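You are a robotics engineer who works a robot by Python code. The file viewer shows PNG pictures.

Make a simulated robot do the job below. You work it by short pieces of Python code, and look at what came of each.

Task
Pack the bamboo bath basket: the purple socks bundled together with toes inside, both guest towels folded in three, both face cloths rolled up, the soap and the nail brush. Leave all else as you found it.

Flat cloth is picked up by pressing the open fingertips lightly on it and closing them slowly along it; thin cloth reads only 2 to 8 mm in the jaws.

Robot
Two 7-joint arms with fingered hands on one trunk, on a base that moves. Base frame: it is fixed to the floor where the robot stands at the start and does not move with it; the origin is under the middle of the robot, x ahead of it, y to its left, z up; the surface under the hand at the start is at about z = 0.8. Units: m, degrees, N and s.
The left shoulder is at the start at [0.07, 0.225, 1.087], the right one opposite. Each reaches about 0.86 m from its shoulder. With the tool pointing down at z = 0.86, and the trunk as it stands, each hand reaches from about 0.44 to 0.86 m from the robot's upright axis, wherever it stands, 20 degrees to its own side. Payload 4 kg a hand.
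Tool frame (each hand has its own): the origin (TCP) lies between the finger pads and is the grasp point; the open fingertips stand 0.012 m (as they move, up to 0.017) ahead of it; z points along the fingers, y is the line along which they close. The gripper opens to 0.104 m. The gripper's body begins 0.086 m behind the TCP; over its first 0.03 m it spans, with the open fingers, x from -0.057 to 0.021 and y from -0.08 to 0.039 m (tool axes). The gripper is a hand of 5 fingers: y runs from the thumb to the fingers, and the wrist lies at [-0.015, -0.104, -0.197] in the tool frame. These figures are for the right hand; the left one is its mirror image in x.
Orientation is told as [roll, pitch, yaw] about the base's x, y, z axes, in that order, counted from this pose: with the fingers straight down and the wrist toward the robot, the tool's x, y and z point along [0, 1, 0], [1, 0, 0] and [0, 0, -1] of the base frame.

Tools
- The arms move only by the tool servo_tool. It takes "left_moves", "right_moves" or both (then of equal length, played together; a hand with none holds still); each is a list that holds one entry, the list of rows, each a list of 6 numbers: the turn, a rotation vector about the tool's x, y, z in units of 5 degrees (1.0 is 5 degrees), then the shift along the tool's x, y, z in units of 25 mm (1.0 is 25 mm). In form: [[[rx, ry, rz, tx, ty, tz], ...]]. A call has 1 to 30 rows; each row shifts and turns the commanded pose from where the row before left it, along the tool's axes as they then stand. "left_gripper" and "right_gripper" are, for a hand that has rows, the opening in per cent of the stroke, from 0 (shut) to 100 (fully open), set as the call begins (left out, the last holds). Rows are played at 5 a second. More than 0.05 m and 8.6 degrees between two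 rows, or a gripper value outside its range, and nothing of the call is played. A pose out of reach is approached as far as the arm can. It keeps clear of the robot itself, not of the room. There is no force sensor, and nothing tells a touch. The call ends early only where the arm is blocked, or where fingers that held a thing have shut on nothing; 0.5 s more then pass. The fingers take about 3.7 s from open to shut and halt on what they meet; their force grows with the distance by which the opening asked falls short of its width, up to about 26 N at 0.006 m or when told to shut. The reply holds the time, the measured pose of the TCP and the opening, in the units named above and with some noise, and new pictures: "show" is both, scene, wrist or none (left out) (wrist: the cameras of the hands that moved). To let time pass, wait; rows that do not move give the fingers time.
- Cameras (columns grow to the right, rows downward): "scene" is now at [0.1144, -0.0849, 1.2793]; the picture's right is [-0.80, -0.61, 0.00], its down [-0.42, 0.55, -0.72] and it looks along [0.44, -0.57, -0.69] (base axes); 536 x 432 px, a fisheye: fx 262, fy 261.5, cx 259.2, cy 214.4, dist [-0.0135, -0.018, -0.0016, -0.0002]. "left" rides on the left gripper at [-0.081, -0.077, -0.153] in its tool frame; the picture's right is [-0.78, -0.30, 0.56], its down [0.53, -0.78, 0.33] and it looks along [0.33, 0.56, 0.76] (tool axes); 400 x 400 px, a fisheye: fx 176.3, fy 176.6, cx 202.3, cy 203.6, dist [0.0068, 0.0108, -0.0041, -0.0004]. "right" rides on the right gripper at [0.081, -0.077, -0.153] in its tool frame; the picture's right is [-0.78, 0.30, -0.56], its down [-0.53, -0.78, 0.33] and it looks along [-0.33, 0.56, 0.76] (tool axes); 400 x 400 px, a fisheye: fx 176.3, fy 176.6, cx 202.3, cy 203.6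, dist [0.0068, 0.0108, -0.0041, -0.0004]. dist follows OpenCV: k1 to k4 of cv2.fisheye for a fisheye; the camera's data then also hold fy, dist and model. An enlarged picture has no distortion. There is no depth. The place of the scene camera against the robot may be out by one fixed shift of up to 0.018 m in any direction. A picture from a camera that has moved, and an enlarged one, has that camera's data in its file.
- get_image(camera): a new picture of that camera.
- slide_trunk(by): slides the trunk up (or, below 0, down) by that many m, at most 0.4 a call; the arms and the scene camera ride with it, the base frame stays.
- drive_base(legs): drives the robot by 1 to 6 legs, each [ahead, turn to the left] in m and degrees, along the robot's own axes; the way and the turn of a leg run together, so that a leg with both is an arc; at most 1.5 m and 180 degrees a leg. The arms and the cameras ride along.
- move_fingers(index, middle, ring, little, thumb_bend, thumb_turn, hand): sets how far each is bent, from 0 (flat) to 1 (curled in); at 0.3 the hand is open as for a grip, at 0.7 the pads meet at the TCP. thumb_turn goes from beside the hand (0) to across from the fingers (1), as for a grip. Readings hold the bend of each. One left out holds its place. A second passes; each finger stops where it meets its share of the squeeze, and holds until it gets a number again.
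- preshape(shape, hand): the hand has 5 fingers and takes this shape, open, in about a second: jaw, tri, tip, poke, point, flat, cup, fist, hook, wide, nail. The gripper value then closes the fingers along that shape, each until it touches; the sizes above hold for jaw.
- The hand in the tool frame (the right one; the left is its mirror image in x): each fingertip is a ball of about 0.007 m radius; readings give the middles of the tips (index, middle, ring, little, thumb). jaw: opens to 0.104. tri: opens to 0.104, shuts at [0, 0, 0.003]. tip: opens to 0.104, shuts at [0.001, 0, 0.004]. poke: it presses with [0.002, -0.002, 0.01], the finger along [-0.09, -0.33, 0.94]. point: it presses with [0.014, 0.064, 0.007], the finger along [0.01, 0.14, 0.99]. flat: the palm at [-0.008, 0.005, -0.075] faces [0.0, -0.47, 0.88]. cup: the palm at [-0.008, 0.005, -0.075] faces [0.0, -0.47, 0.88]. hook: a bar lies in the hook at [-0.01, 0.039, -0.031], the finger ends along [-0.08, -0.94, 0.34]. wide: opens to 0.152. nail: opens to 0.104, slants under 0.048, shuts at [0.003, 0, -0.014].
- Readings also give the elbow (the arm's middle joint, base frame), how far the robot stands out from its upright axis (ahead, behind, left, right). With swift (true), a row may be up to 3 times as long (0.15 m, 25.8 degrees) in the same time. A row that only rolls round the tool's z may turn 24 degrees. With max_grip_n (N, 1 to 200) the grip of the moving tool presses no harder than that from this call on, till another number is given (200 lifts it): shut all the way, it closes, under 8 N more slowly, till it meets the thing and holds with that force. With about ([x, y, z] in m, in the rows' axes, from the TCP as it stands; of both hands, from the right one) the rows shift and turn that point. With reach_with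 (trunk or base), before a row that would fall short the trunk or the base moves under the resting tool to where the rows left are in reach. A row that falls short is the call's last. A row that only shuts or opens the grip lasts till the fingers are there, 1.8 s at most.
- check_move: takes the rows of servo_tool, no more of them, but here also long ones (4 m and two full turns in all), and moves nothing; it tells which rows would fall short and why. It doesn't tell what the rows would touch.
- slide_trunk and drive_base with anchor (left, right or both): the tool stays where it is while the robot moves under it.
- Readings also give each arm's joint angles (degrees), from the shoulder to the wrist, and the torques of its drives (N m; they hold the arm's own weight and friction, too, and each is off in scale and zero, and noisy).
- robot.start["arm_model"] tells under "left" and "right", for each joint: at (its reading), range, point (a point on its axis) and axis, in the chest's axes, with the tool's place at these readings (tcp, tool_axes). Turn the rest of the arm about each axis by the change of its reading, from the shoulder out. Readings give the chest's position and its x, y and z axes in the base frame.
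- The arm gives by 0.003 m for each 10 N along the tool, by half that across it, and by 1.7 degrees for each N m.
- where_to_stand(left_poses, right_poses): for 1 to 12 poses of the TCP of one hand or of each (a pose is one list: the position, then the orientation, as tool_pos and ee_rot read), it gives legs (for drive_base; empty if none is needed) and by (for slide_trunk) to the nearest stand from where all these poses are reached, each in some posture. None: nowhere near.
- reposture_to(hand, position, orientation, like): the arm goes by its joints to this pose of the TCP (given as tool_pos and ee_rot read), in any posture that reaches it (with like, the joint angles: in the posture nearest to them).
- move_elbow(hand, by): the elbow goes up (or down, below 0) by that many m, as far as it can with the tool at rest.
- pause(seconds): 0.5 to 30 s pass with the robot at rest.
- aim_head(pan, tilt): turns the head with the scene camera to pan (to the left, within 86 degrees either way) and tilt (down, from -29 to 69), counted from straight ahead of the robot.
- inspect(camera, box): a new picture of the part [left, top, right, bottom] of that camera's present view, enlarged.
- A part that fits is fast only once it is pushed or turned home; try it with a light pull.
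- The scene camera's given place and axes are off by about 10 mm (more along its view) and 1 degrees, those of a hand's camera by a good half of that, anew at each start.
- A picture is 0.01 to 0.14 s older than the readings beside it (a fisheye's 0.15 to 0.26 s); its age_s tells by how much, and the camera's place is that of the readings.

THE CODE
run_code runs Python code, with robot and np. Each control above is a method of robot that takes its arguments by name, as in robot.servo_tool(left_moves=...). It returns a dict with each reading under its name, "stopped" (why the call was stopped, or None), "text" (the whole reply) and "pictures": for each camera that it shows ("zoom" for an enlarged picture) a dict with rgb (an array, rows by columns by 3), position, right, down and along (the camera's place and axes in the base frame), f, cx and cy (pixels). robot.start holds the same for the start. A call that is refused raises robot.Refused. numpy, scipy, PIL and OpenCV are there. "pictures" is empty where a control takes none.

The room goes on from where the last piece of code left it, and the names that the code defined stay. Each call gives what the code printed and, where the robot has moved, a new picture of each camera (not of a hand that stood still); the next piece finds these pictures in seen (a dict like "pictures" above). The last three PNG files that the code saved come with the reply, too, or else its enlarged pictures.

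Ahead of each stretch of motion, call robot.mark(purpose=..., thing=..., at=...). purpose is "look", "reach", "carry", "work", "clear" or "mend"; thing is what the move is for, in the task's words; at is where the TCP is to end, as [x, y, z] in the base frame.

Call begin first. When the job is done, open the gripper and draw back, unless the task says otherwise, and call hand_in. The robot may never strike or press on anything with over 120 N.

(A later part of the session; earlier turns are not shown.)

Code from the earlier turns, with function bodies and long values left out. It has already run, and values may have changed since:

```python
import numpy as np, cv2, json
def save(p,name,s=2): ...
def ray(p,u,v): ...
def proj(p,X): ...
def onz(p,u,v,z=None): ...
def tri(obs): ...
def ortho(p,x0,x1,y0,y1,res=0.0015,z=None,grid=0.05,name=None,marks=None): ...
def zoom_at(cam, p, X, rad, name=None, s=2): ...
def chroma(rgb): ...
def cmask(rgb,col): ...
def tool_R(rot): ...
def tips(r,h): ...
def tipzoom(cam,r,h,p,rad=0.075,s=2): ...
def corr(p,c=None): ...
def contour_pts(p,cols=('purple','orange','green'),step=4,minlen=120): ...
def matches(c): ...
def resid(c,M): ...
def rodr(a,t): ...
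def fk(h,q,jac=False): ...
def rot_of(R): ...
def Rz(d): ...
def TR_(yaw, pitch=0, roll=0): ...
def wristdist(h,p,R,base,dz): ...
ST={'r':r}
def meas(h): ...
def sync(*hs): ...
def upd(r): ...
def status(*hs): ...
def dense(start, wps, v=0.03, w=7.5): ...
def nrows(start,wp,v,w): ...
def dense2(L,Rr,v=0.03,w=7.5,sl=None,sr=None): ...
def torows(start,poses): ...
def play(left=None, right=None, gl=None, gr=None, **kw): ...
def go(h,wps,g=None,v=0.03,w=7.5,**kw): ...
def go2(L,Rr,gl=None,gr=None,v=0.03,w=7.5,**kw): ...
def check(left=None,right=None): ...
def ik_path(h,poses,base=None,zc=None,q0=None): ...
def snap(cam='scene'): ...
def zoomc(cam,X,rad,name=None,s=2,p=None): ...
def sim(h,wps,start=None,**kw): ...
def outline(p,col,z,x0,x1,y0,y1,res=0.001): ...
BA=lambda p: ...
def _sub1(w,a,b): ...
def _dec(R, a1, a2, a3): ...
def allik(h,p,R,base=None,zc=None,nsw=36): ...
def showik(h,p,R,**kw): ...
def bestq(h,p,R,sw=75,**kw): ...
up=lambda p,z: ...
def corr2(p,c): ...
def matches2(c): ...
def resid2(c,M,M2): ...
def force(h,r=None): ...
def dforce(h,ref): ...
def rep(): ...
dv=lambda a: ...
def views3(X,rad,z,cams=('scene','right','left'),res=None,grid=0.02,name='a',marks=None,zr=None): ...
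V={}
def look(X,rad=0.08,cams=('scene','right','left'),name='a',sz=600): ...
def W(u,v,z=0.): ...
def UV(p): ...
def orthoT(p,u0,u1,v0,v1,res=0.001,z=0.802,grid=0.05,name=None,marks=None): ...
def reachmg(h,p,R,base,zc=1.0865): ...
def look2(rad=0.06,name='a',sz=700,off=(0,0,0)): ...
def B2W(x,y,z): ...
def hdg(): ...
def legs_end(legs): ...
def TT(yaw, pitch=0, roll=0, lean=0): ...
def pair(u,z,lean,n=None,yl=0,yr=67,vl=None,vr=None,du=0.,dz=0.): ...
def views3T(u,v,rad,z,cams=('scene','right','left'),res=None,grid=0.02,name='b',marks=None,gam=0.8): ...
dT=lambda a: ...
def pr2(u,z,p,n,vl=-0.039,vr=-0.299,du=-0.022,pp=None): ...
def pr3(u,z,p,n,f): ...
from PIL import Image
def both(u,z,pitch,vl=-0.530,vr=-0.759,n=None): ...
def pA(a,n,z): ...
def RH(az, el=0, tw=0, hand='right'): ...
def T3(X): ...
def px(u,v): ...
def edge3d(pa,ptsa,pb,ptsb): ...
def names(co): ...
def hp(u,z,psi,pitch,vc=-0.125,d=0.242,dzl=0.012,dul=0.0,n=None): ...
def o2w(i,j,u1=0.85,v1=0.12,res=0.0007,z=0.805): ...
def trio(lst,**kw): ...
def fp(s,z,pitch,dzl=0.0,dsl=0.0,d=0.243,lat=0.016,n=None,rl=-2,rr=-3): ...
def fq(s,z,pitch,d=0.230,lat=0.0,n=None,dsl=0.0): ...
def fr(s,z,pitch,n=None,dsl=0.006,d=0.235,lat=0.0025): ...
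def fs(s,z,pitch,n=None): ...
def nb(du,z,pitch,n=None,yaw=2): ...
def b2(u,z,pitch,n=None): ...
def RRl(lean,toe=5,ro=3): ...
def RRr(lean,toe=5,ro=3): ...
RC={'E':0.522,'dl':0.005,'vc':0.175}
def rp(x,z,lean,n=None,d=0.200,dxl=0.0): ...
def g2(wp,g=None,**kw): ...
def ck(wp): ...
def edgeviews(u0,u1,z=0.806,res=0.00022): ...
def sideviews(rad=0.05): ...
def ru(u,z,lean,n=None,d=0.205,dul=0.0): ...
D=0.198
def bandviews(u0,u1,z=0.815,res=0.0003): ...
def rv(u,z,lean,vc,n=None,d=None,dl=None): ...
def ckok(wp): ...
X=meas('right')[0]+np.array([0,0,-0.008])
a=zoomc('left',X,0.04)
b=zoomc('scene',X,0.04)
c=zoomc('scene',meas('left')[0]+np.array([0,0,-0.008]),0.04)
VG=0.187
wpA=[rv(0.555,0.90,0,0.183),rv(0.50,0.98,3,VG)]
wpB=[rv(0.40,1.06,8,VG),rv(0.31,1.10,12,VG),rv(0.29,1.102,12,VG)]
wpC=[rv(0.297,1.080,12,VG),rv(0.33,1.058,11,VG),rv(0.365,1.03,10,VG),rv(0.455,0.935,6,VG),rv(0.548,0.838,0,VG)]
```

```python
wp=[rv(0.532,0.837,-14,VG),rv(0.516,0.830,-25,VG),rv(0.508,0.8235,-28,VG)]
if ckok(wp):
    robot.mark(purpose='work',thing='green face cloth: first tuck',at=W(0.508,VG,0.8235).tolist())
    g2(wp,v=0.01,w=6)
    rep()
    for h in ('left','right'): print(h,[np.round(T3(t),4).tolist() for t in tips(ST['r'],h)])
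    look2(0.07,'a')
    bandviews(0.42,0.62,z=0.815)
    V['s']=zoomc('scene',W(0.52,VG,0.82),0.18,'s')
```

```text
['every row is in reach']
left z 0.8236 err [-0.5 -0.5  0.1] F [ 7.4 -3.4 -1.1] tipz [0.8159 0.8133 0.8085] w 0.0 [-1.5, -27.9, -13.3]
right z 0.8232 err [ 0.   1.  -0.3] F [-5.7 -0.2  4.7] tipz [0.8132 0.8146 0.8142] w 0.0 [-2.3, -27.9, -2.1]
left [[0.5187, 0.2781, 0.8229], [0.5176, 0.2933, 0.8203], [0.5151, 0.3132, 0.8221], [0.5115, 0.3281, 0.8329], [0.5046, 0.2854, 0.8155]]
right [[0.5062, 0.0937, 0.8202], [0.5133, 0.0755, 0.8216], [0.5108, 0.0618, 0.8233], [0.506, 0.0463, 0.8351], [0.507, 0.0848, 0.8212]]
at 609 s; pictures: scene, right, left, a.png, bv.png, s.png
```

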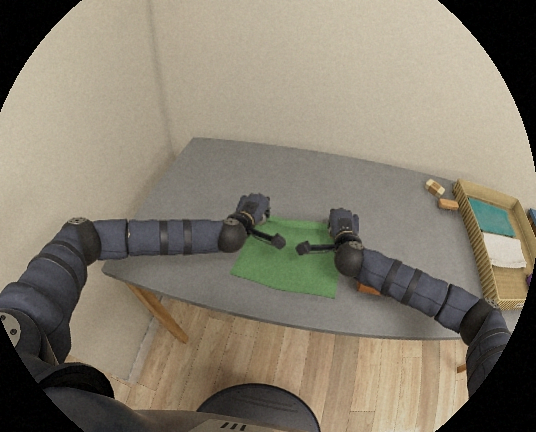

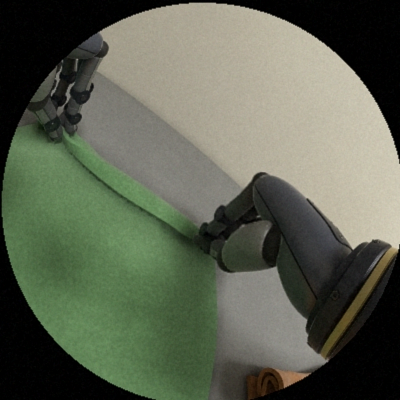

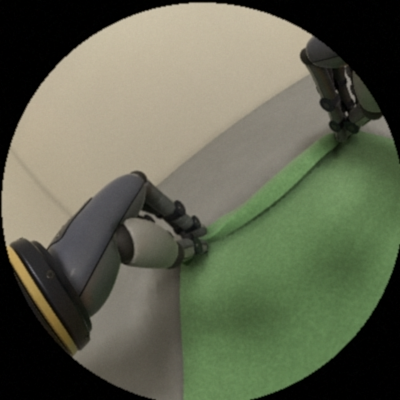

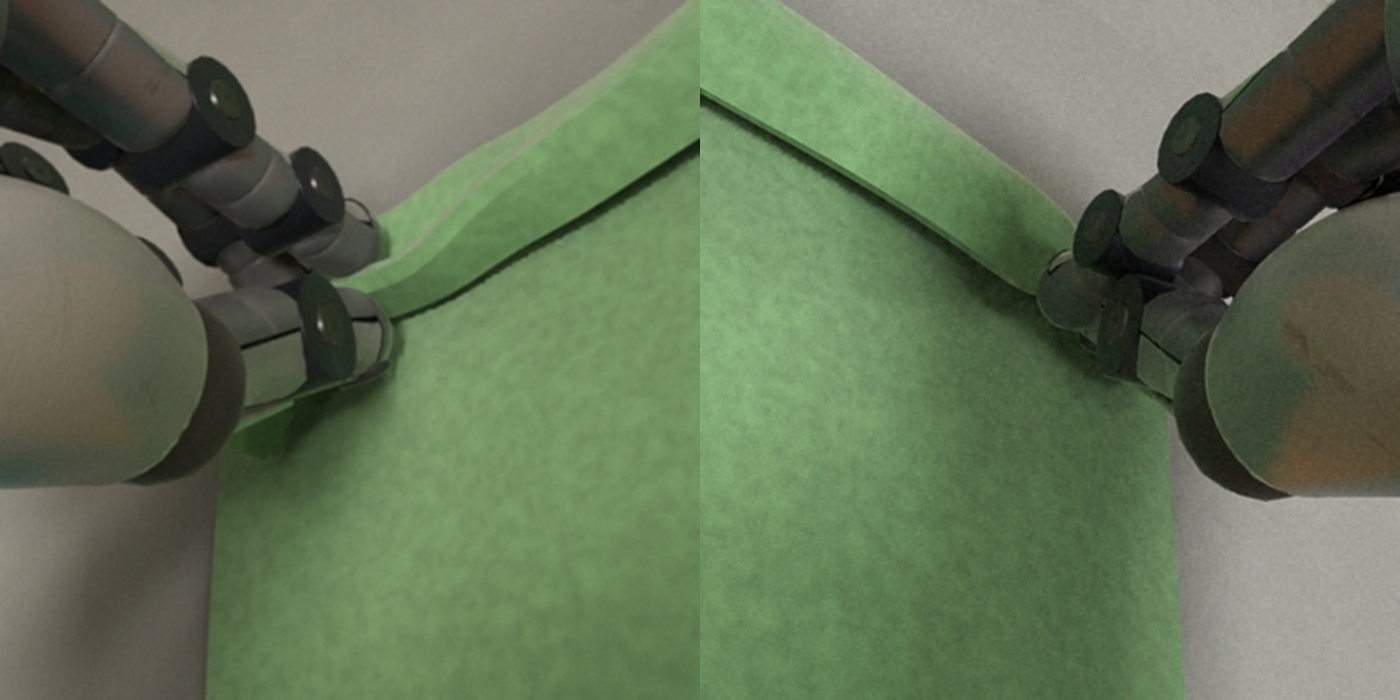

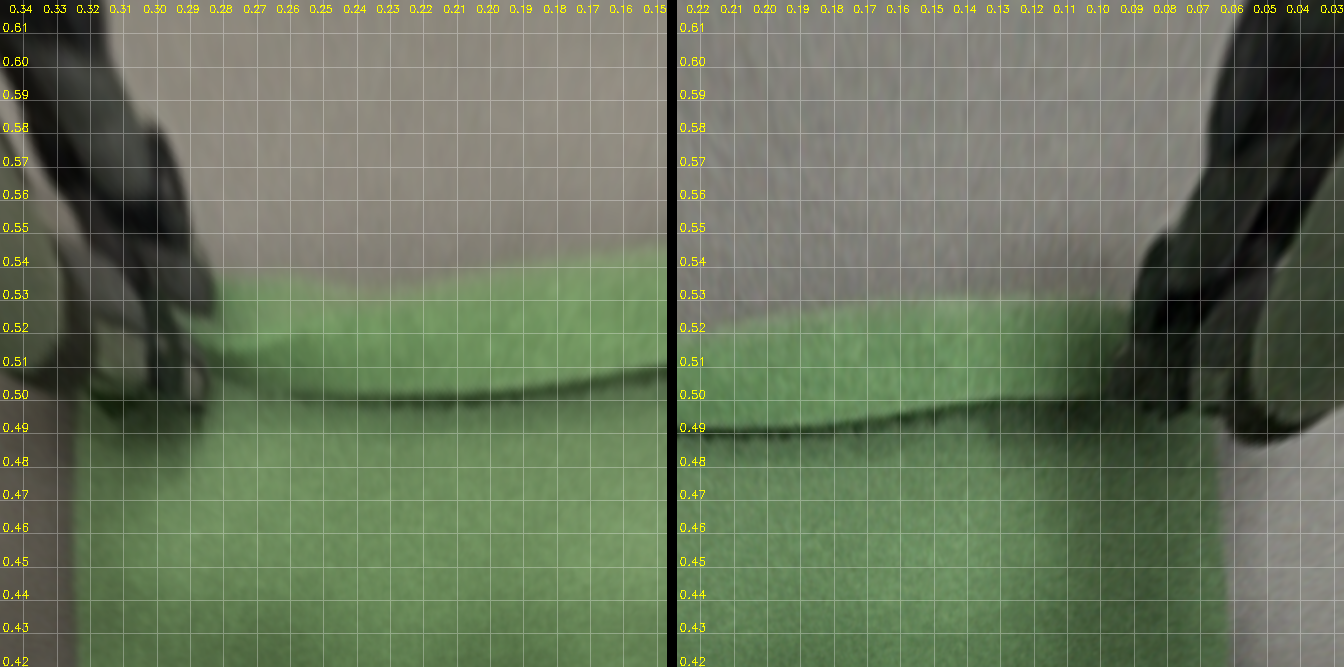

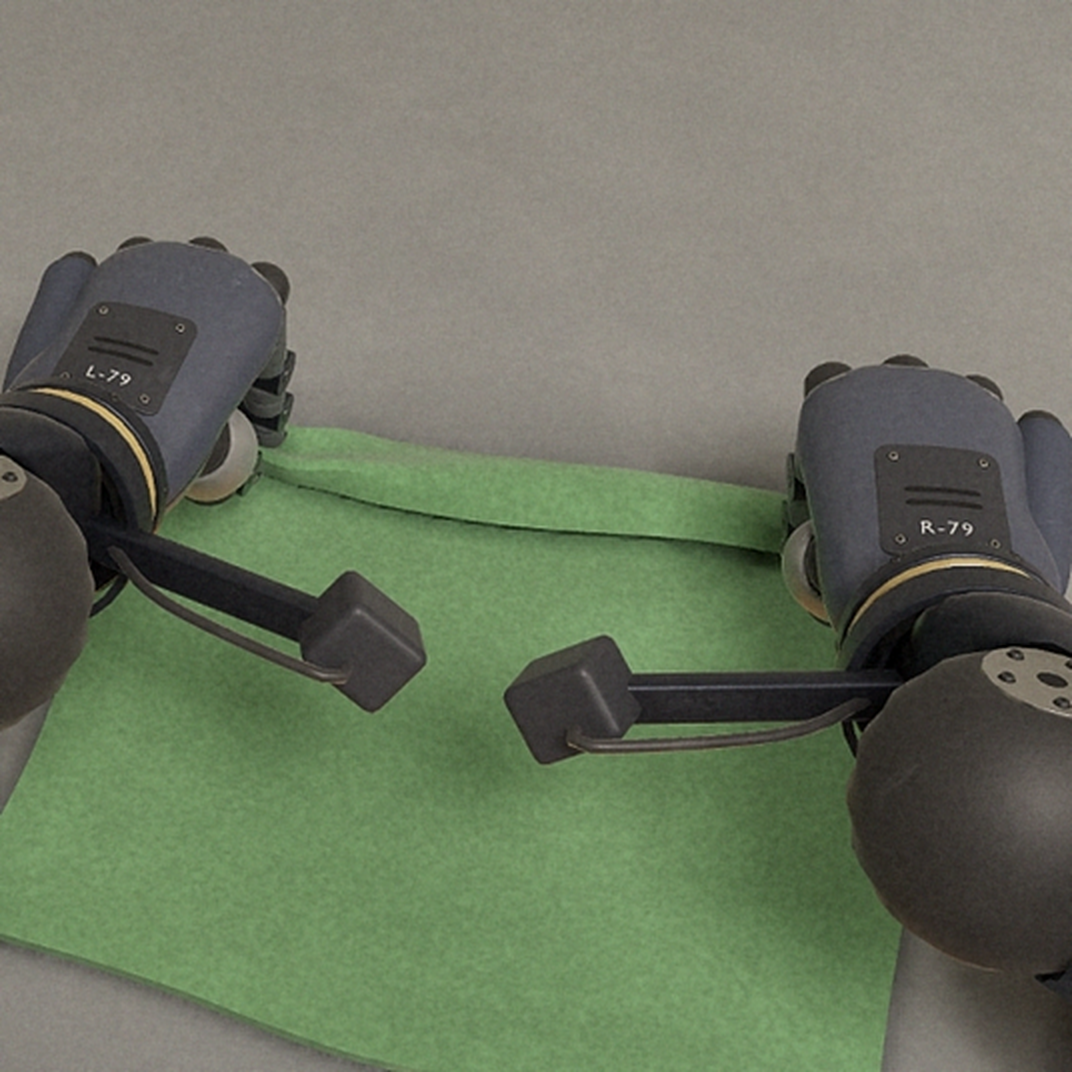

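```python
RC['dl']=0.008
robot.mark(purpose='work',thing='green face cloth: first tuck',at=W(0.494,VG,0.8235).tolist())
g2([rv(0.494,0.8235,-28,VG,2)])
robot.mark(purpose='clear',thing='green face cloth',at=W(0.485,VG,0.820).tolist())
g2([rv(0.491,0.8225,-16,VG,3),rv(0.484,0.820,-3,VG,3),rv(0.484,0.820,-3,VG,1)],g=0.026)
rep()
for h in ('left','right'): print(h,[np.round(T3(t),4).tolist() for t in tips(ST['r'],h)])
look2(0.07,'a')
bandviews(0.42,0.62,z=0.812)
```

```text
left z 0.8202 err [-0.6 -0.6  0.2] F [ 1.5 -0.6  3.1] tipz [0.8111 0.8097 0.8094] w 0.0261 [-4.0, -3.0, -12.6]
right z 0.8208 err [0.  1.2 0.8] F [-6.   0.2  4.7] tipz [0.8104 0.8112 0.8097] w 0.0254 [0.0, -3.0, -2.6]
left [[0.5116, 0.2776, 0.8181], [0.5135, 0.2948, 0.8167], [0.5132, 0.3105, 0.8196], [0.5168, 0.3262, 0.8304], [0.471, 0.287, 0.8164]]
right [[0.504, 0.0962, 0.8174], [0.5035, 0.0798, 0.8182], [0.5074, 0.0638, 0.8222], [0.5095, 0.048, 0.834], [0.4627, 0.088, 0.8167]]
at 612 s; pictures: scene, right, left, a.png, bv.png
```

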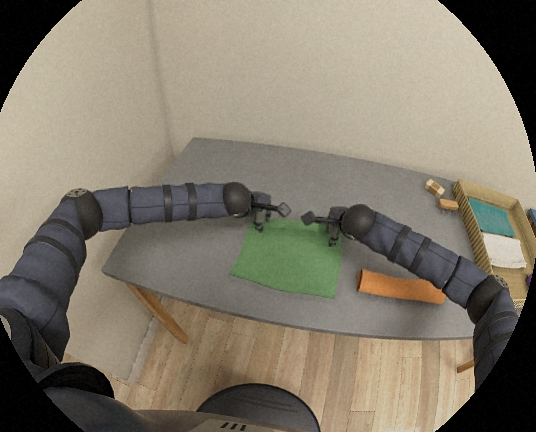

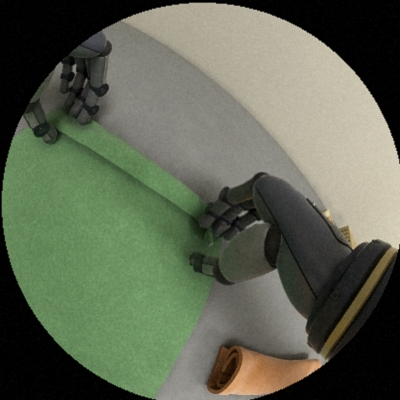

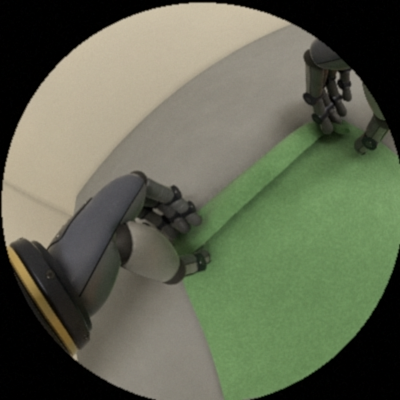

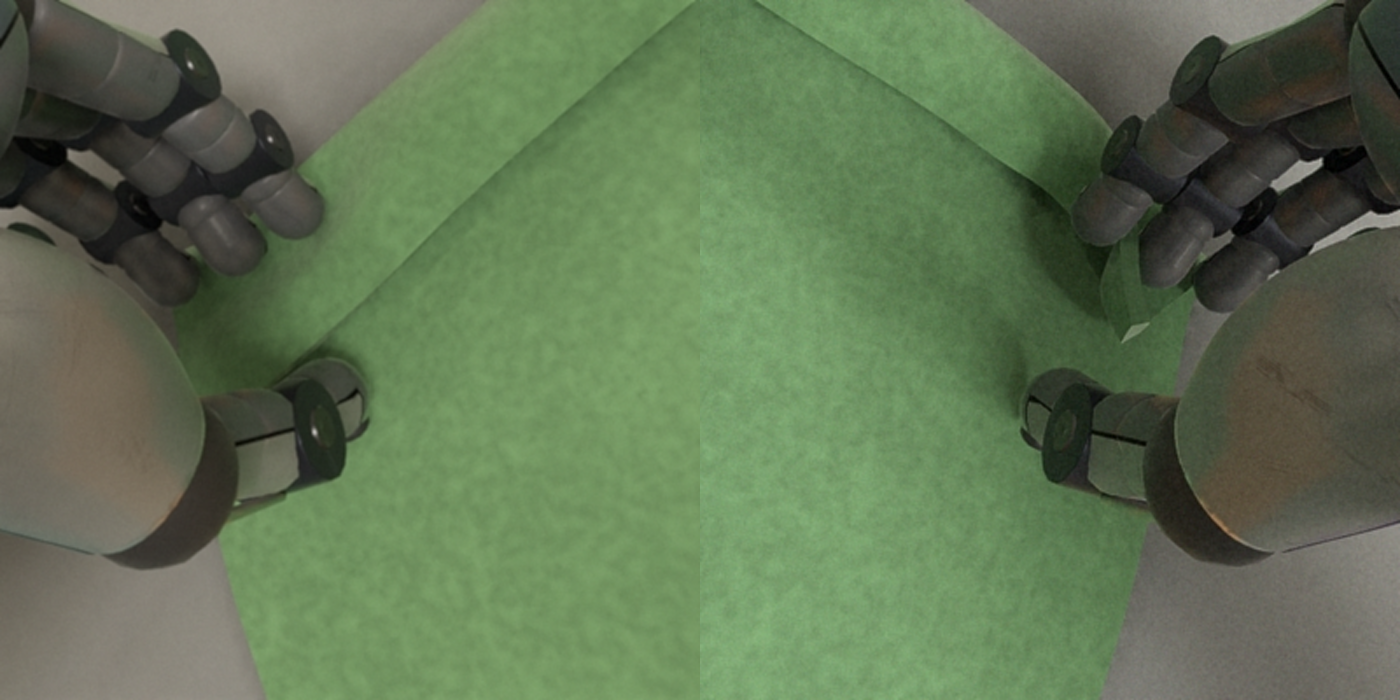

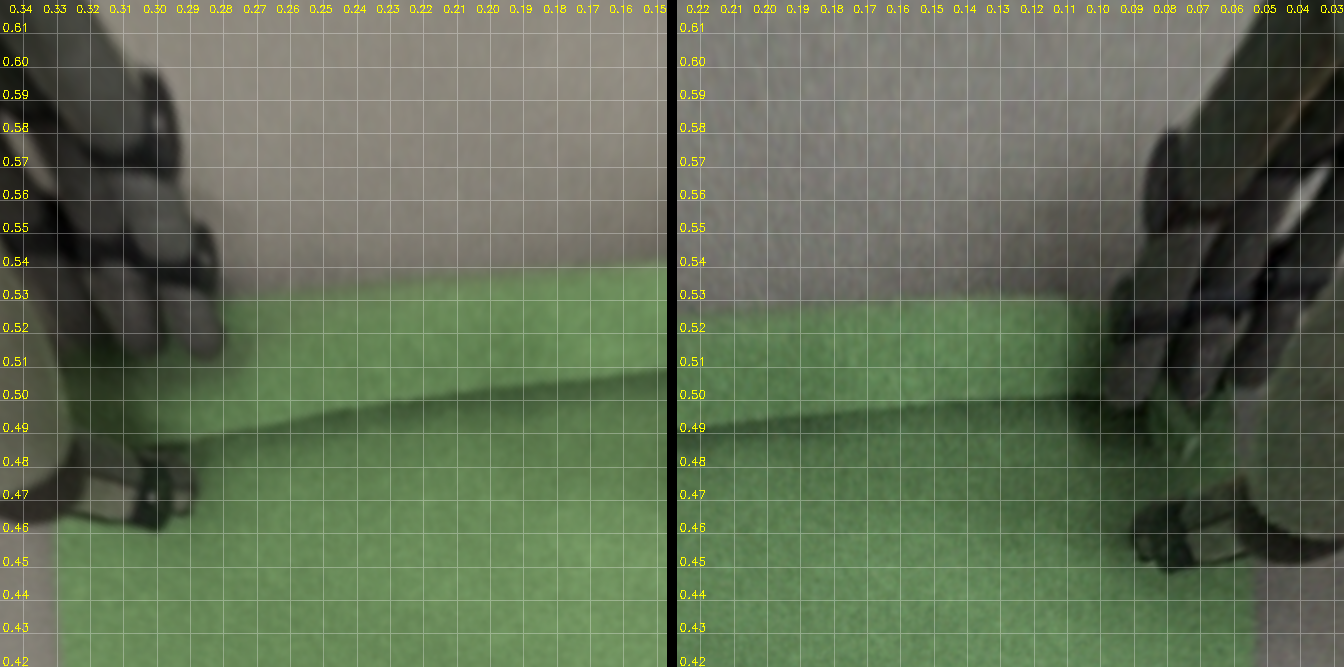

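```python
X=W(0.505,0.08,0.815)
a=zoomc('left',X,0.04); b=zoomc('scene',X,0.04); c=zoomc('right',X,0.04)
Image.fromarray(np.hstack([cv2.resize(i['rgb'],(600,600),interpolation=cv2.INTER_CUBIC) for i in (a,b,c)])).save('a.png')
print([l for l in ST['r']['text'].split('\n') if 'finger' in l or 'bend' in l])
```

```text
['left_bend: [0.6, 0.59, 0.6, 0.6, 0.59, 1.0]', 'left_fingertips: [[-0.0057, 0.0206, 0.0036], [0.0117, 0.0209, 0.0038], [0.027, 0.0194, -0.0003], [0.0422, 0.0222, -0.012], [0.0001, -0.0207, 0.0027]]', 'right_bend: [0.6, 0.61, 0.6, 0.6, 0.61, 1.0]', 'right_fingertips: [[0.0052, 0.0205, 0.0045], [-0.0111, 0.0186, 0.0036], [-0.0273, 0.0213, -0.0003], [-0.0433, 0.0226, -0.012], [0.0007, -0.0214, 0.003]]']
at 612 s; pictures: a.png
```

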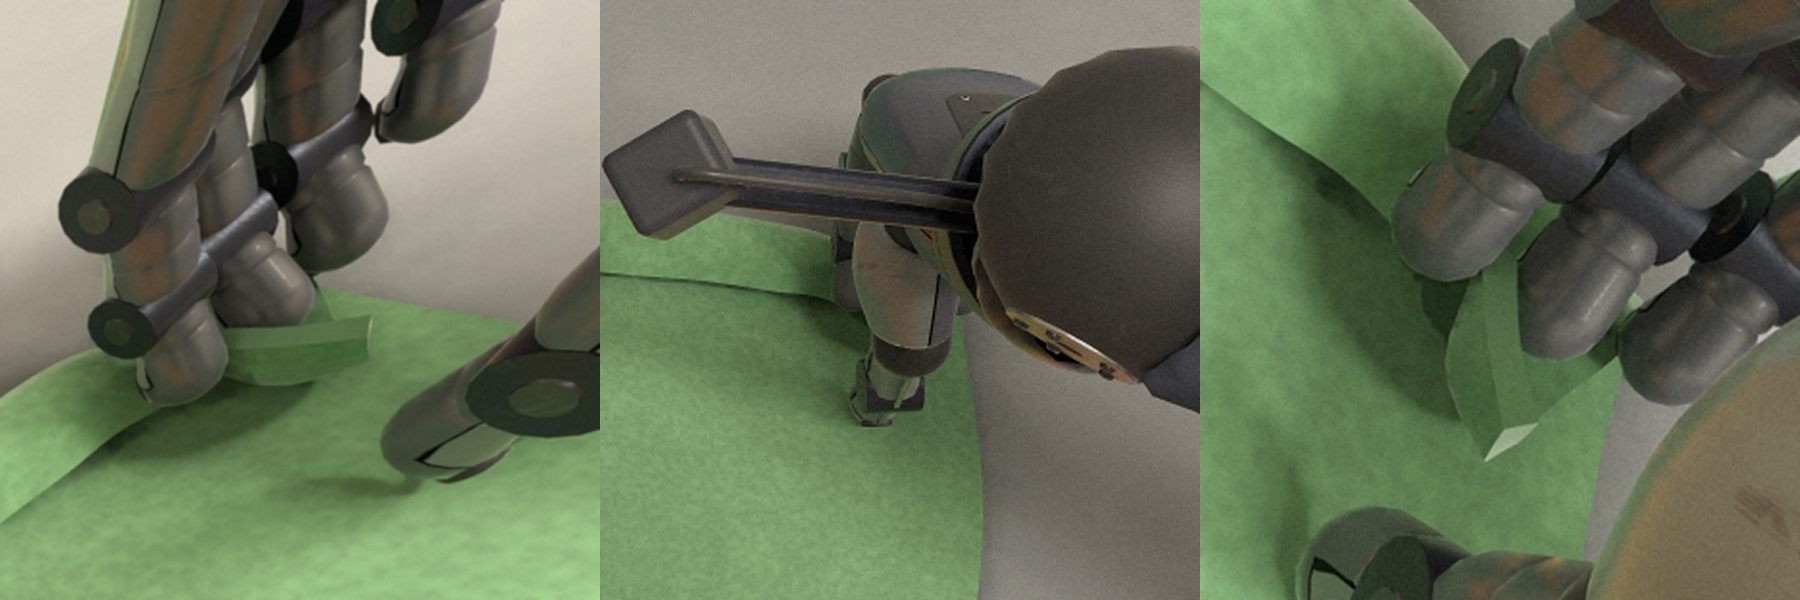

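```python
robot.mark(purpose='mend',thing='green face cloth: even the flap and free its corner',at=W(0.467,VG-D/2,0.820).tolist())
go('right',[(W(0.467,VG-D/2-0.002,0.8198),TT(5,0,0,-3),3)])
r=upd(robot.move_fingers(hand='right',index=0.44))
X=W(0.49,0.08,0.815)
a=zoomc('left',X,0.045); c=zoomc('right',X,0.045)
Image.fromarray(np.hstack([cv2.resize(i['rgb'],(700,700),interpolation=cv2.INTER_CUBIC) for i in (a,c)])).save('a.png')
for h in ('right',): print(h,[np.round(T3(t),4).tolist() for t in tips(ST['r'],h)])
bandviews(0.42,0.62,z=0.812)
```

```text
right [[0.5066, 0.0962, 0.8189], [0.4881, 0.0765, 0.8176], [0.4905, 0.0611, 0.8213], [0.4926, 0.0452, 0.8331], [0.4458, 0.0853, 0.8158]]
at 615 s; pictures: scene, right, a.png, bv.png
```

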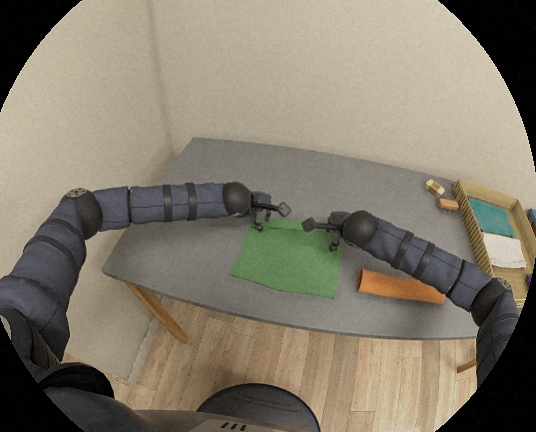

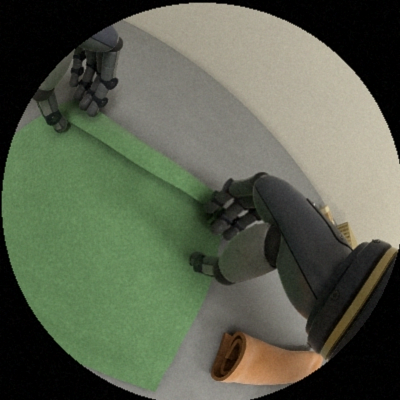

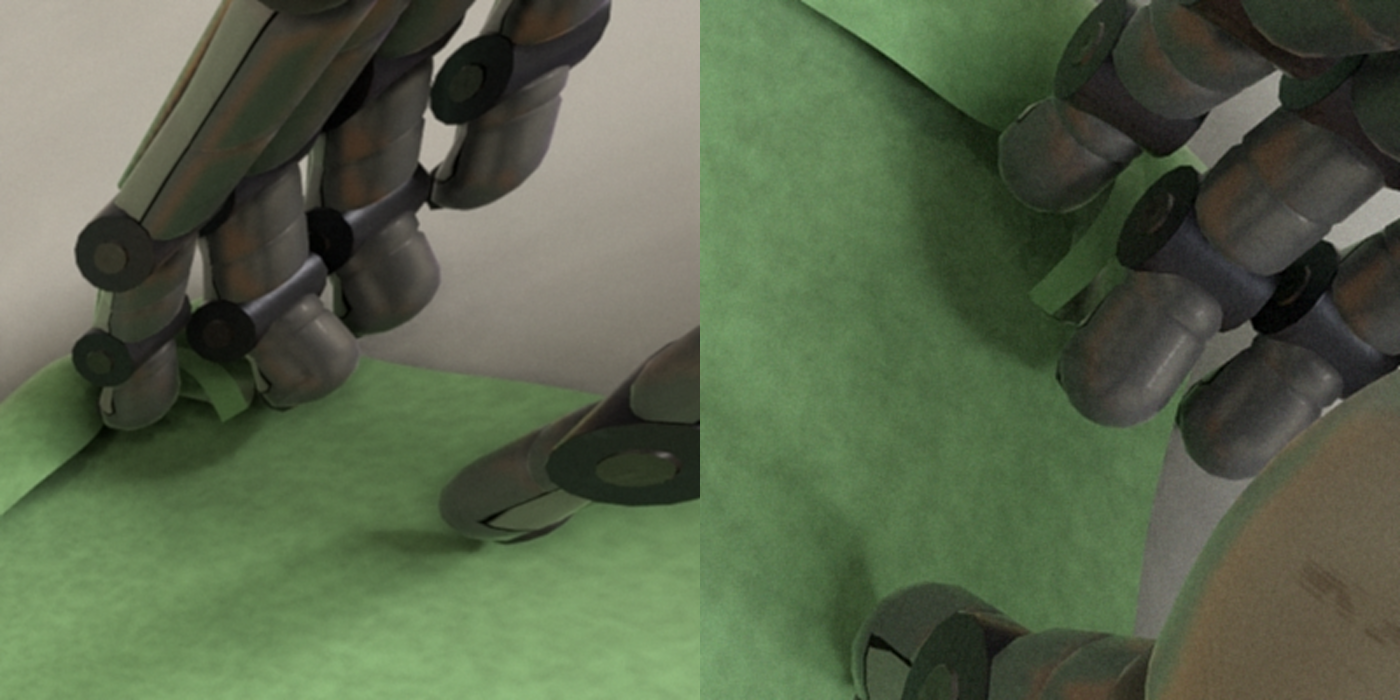

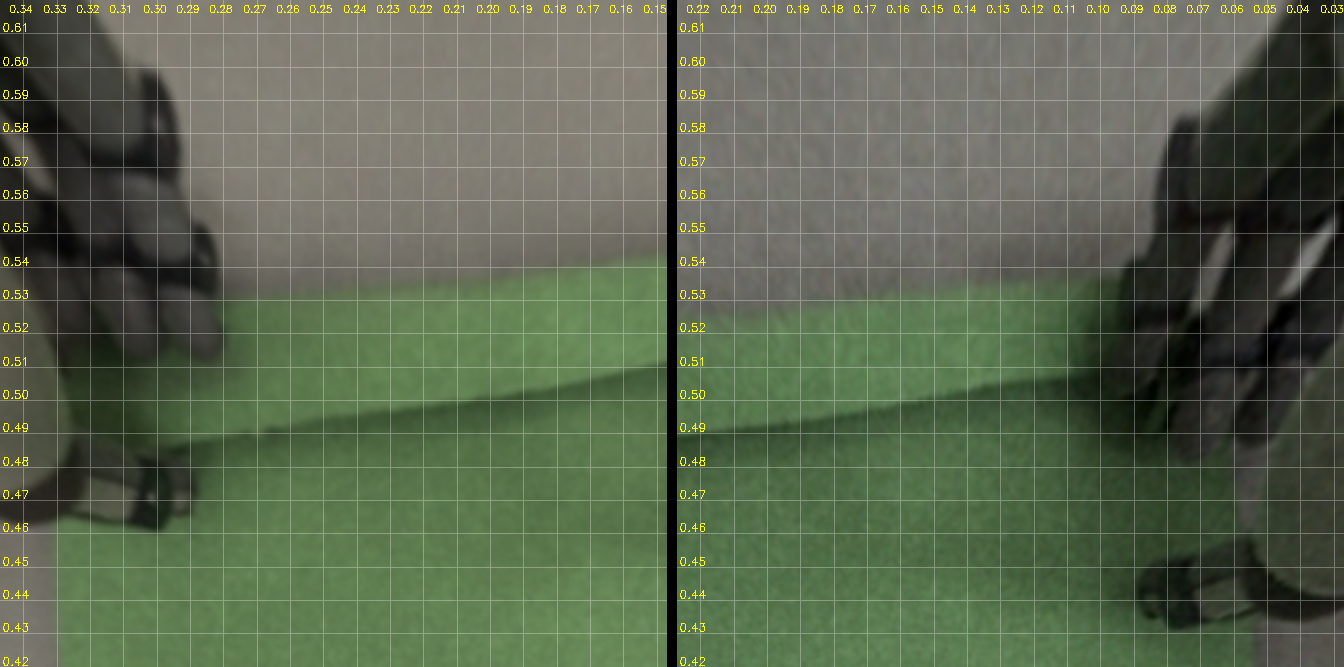

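```python
vr=VG-D/2
robot.mark(purpose='mend',thing='green face cloth: even the flap',at=W(0.512,vr,0.848).tolist())
go('right',[(W(0.467,vr-0.002,0.842),TT(5,0,0,-1),2),(W(0.485,vr,0.852),TT(5,0,0,2),2),(W(0.512,vr,0.85),TT(5,0,0,5),2)])
X=W(0.51,0.09,0.815)
a=zoomc('left',X,0.06); c=zoomc('right',X,0.06)
Image.fromarray(np.hstack([cv2.resize(i['rgb'],(700,700),interpolation=cv2.INTER_CUBIC) for i in (a,c)])).save('a.png')
for h in ('right',): print(h,[np.round(T3(t),4).tolist() for t in tips(ST['r'],h)])
bandviews(0.42,0.62,z=0.812)
```

```text
right [[0.5507, 0.0977, 0.8446], [0.5321, 0.078, 0.8458], [0.5351, 0.0626, 0.8491], [0.5388, 0.0467, 0.8605], [0.49, 0.0868, 0.8498]]
at 616 s; pictures: scene, right, a.png, bv.png
```

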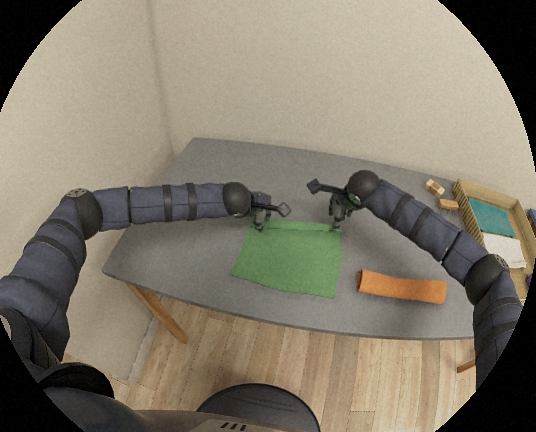

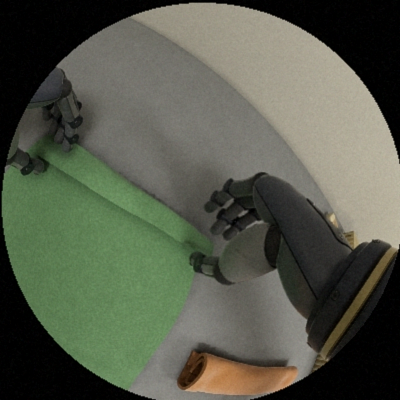

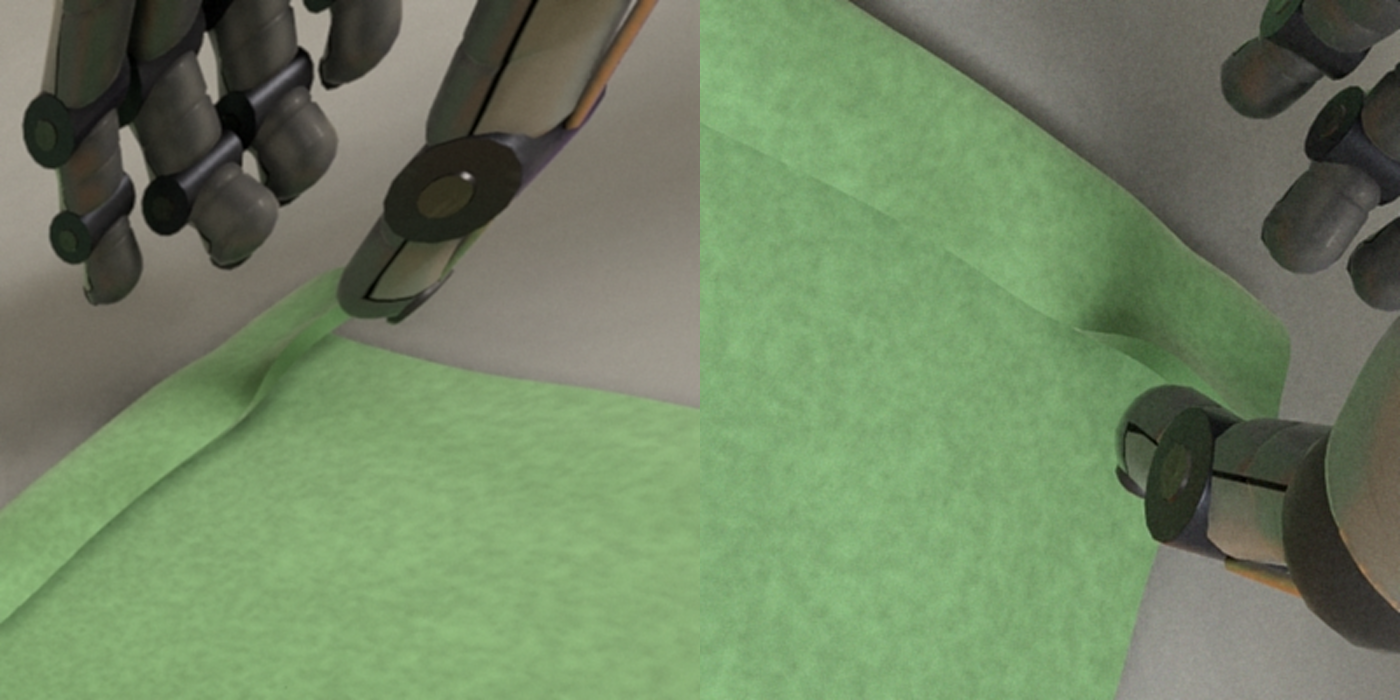

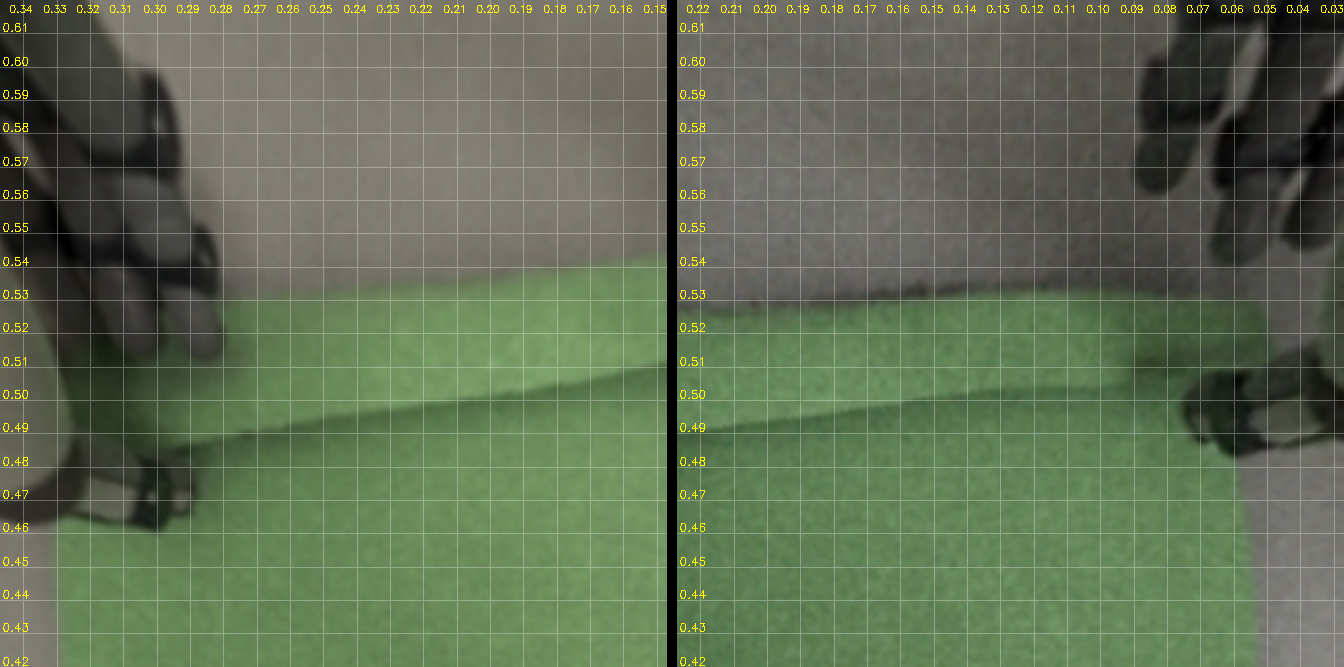

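```python
VG=0.190; RC['vc']=VG; RC['dl']=-0.009
l1,r1=rv(0.5295,0.838,8,VG); l2,r2=rv(0.5295,0.822,9,VG,2); l3,r3=rv(0.5295,0.8135,9,VG,2)
L=[(W(0.492,VG+D/2-0.003,0.838),TT(-5,0,-4,-1),2),(W(0.508,VG+D/2,0.845),TT(-5,0,-4,5),2),l1+(2,),l2,l3]
Rr=[(W(0.518,VG-D/2,0.848),TT(5,0,0,6),2),(W(0.525,VG-D/2,0.845),TT(5,0,0,7),2),r1+(2,),r2,r3]
robot.mark(purpose='reach',thing='green face cloth fold',at=W(0.5295,VG,0.838).tolist())
go2(L[:3],Rr[:3],gl=0.018,gr=0.018)
ref={h:force(h)[1] for h in ('left','right')}
bandviews(0.44,0.60,z=0.812)
for h in ('left','right'): print(h,[np.round(T3(t),4).tolist() for t in tips(ST['r'],h)])
```

```text
left [[0.5342, 0.281, 0.8326], [0.536, 0.2984, 0.8316], [0.5375, 0.3152, 0.8341], [0.5426, 0.331, 0.8436], [0.502, 0.2897, 0.8379]]
right [[0.5441, 0.0988, 0.8326], [0.545, 0.0821, 0.8316], [0.5477, 0.0658, 0.8353], [0.554, 0.0507, 0.8464], [0.5123, 0.0902, 0.8369]]
at 618 s; pictures: scene, right, left, bv.png
```

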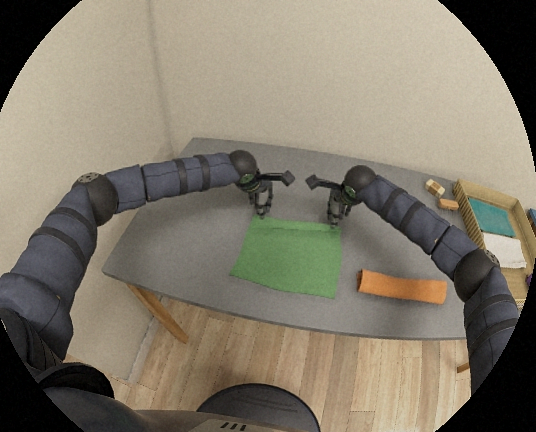

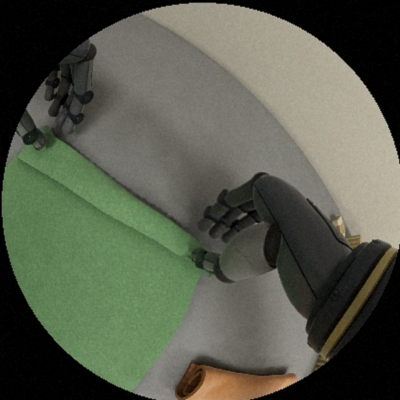

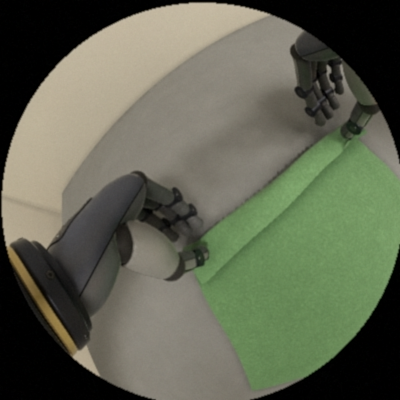

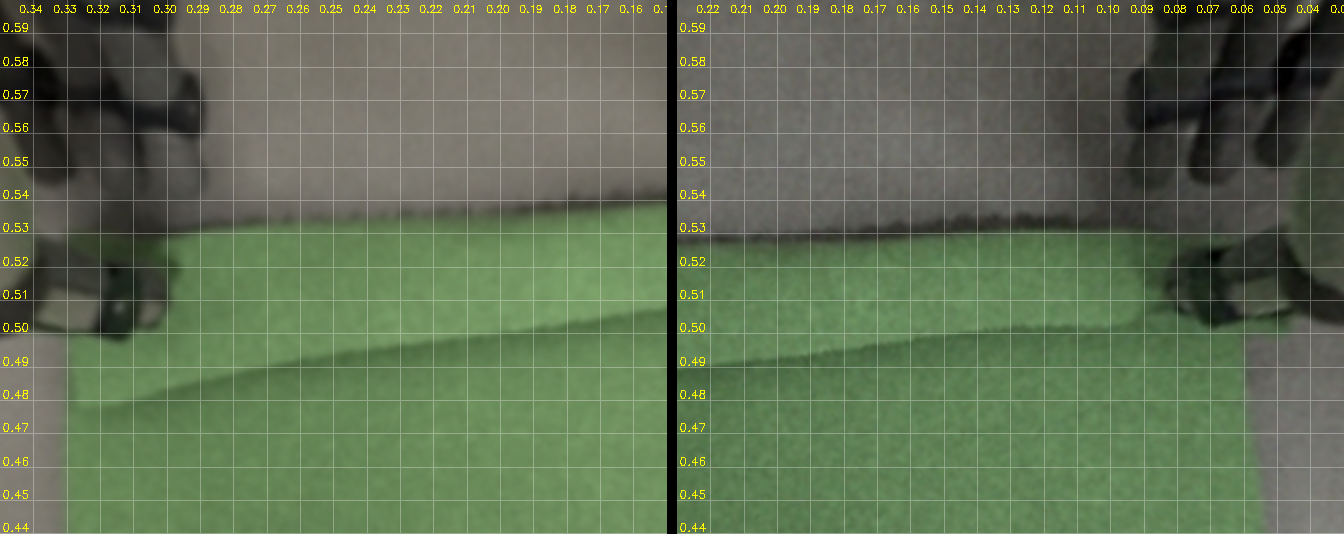

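```python
RC['dl']=-0.008
robot.mark(purpose='reach',thing='green face cloth fold',at=W(0.5325,VG,0.8135).tolist())
g2([rv(0.5325,0.824,9,VG,2),rv(0.5325,0.8135,9,VG,2)])
rep()
for h in ('left','right'): print(h,[np.round(T3(t),4).tolist() for t in tips(ST['r'],h)])
a=zoomc('left',meas('right')[0]+[0,0,-0.005],0.04); b=zoomc('right',meas('left')[0]+[0,0,-0.005],0.04)
Image.fromarray(np.hstack([cv2.resize(i['rgb'],(700,700),interpolation=cv2.INTER_CUBIC) for i in (b,a)])).save('x.png')
look2(0.05,'a')
```

```text
left z 0.8151 err [-0.  -0.1  1.6] F [-0.2  1.2  3.9] tipz [0.8022 0.8012 0.808 ] w 0.0175 [-4.7, 8.7, -12.5]
right z 0.8148 err [-0.2  0.2  1.3] F [-2.1 -0.9  2.6] tipz [0.8021 0.801  0.8069] w 0.0179 [1.0, 8.7, -2.5]
left [[0.539, 0.281, 0.8092], [0.5407, 0.2984, 0.8082], [0.5423, 0.3152, 0.8107], [0.5476, 0.331, 0.8203], [0.5068, 0.2898, 0.815]]
right [[0.5472, 0.0985, 0.8091], [0.5481, 0.0819, 0.808], [0.5509, 0.0656, 0.8115], [0.5574, 0.0504, 0.8225], [0.5155, 0.09, 0.8139]]
at 620 s; pictures: scene, right, left, x.png, a.png
```

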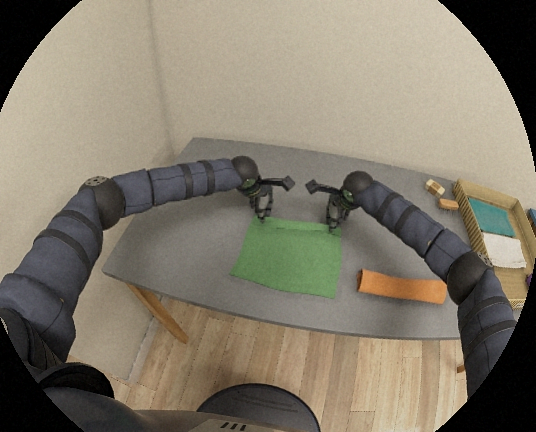

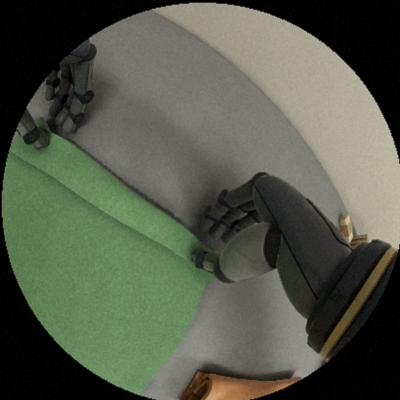

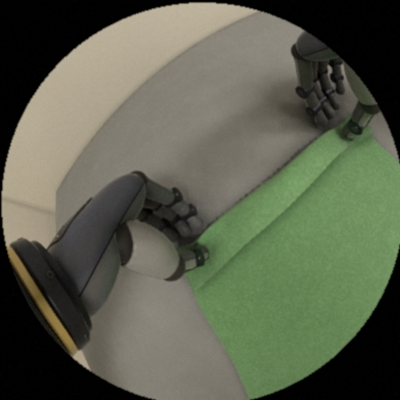

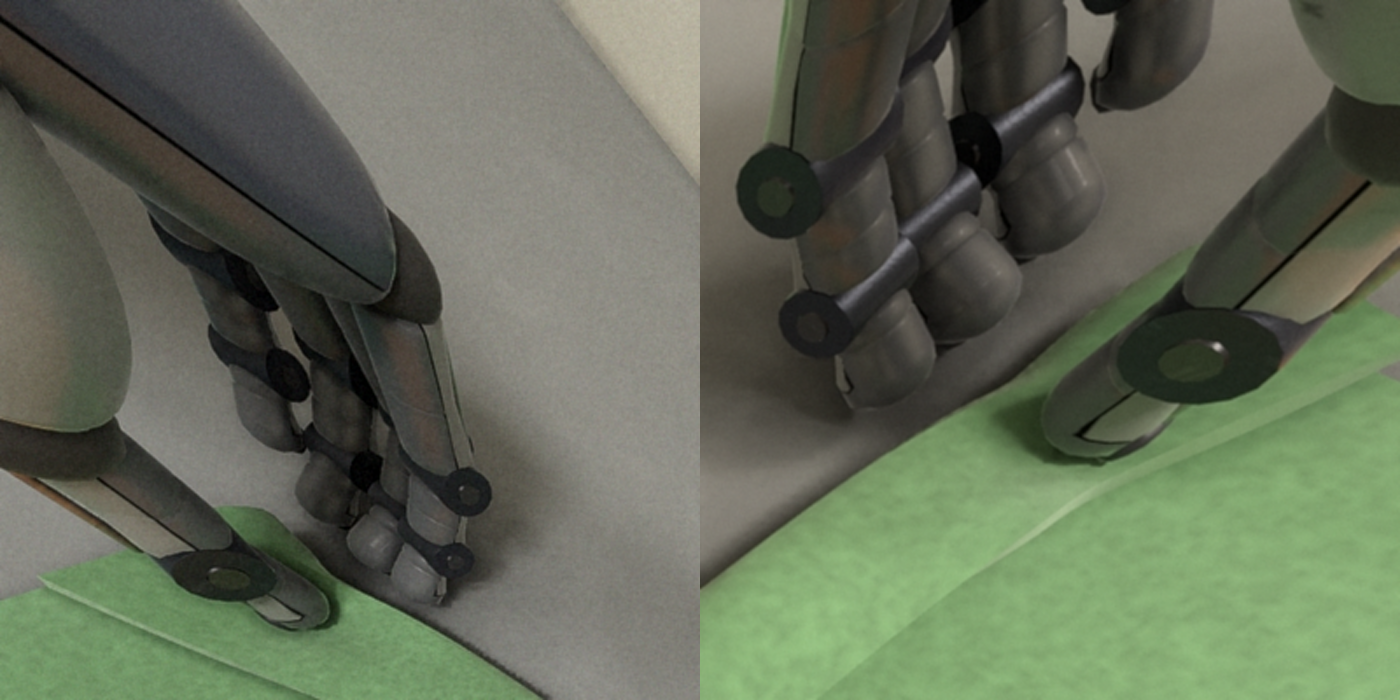

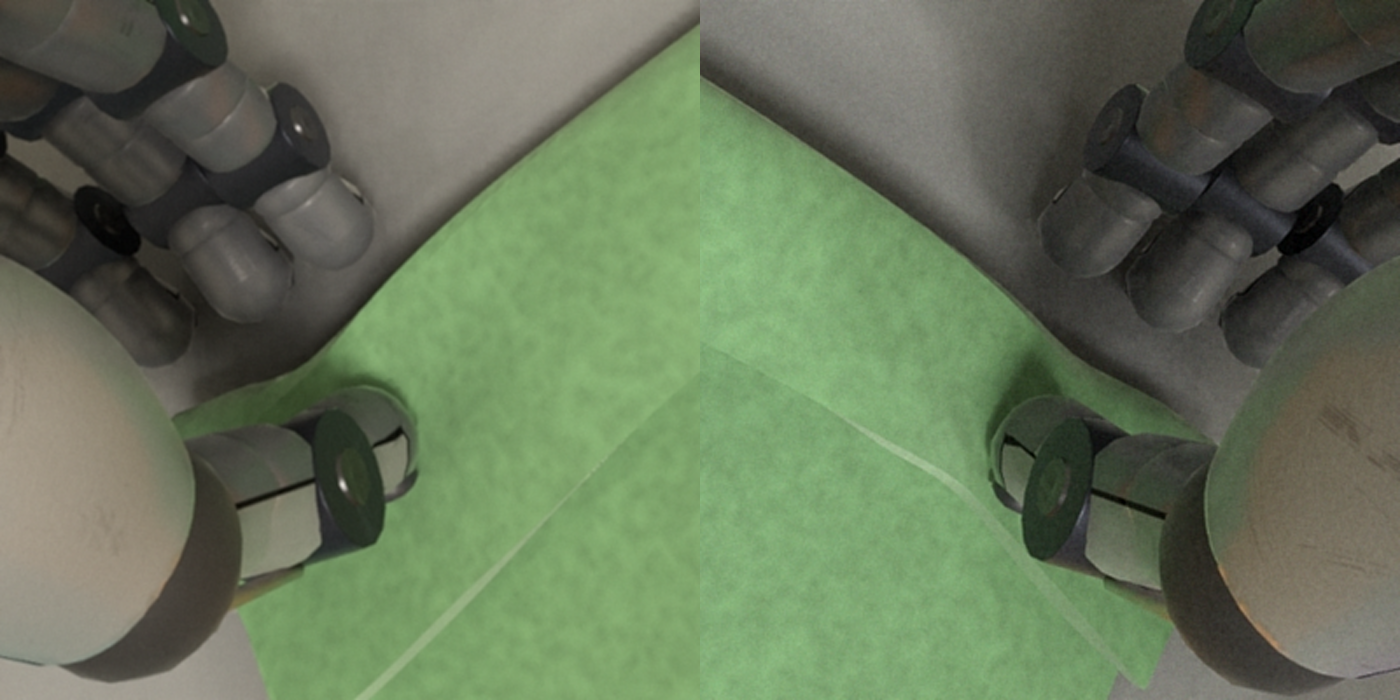

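```python
robot.mark(purpose='work',thing='green face cloth: pinch the fold',at=W(0.5225,VG,0.8132).tolist())
g2([rv(0.5225,0.8132,13,VG,4),rv(0.5225,0.8132,13,VG,2)],g=0.0)
rep()
for h in ('left','right'): print(h,[np.round(T3(t),4).tolist() for t in tips(ST['r'],h)])
def cross(rad=0.04):
    a=zoomc('left',meas('right')[0]+[0,0,-0.005],rad); b=zoomc('right',meas('left')[0]+[0,0,-0.005],rad)
    Image.fromarray(np.hstack([cv2.resize(i['rgb'],(700,700),interpolation=cv2.INTER_CUBIC) for i in (b,a)])).save('x.png')
cross(); look2(0.05,'a')
```

```text
left z 0.8154 err [-0.5 -1.   2.2] F [0.  0.1 3.7] tipz [0.8034 0.8024 0.8069] w 0.0 [-5.5, 12.8, -12.8]
right z 0.8155 err [-0.5  1.2  2.3] F [-0.9 -0.3  3.2] tipz [0.8021 0.8019 0.806 ] w 0.0 [1.5, 12.8, -2.4]
left [[0.5172, 0.279, 0.8104], [0.5195, 0.2985, 0.8094], [0.5159, 0.3154, 0.8111], [0.5207, 0.3314, 0.8229], [0.5058, 0.2883, 0.8139]]
right [[0.5264, 0.099, 0.8091], [0.5276, 0.0809, 0.8089], [0.5232, 0.0658, 0.8145], [0.5289, 0.0506, 0.8253], [0.5124, 0.0905, 0.813]]
at 621 s; pictures: scene, right, left, x.png, a.png
```

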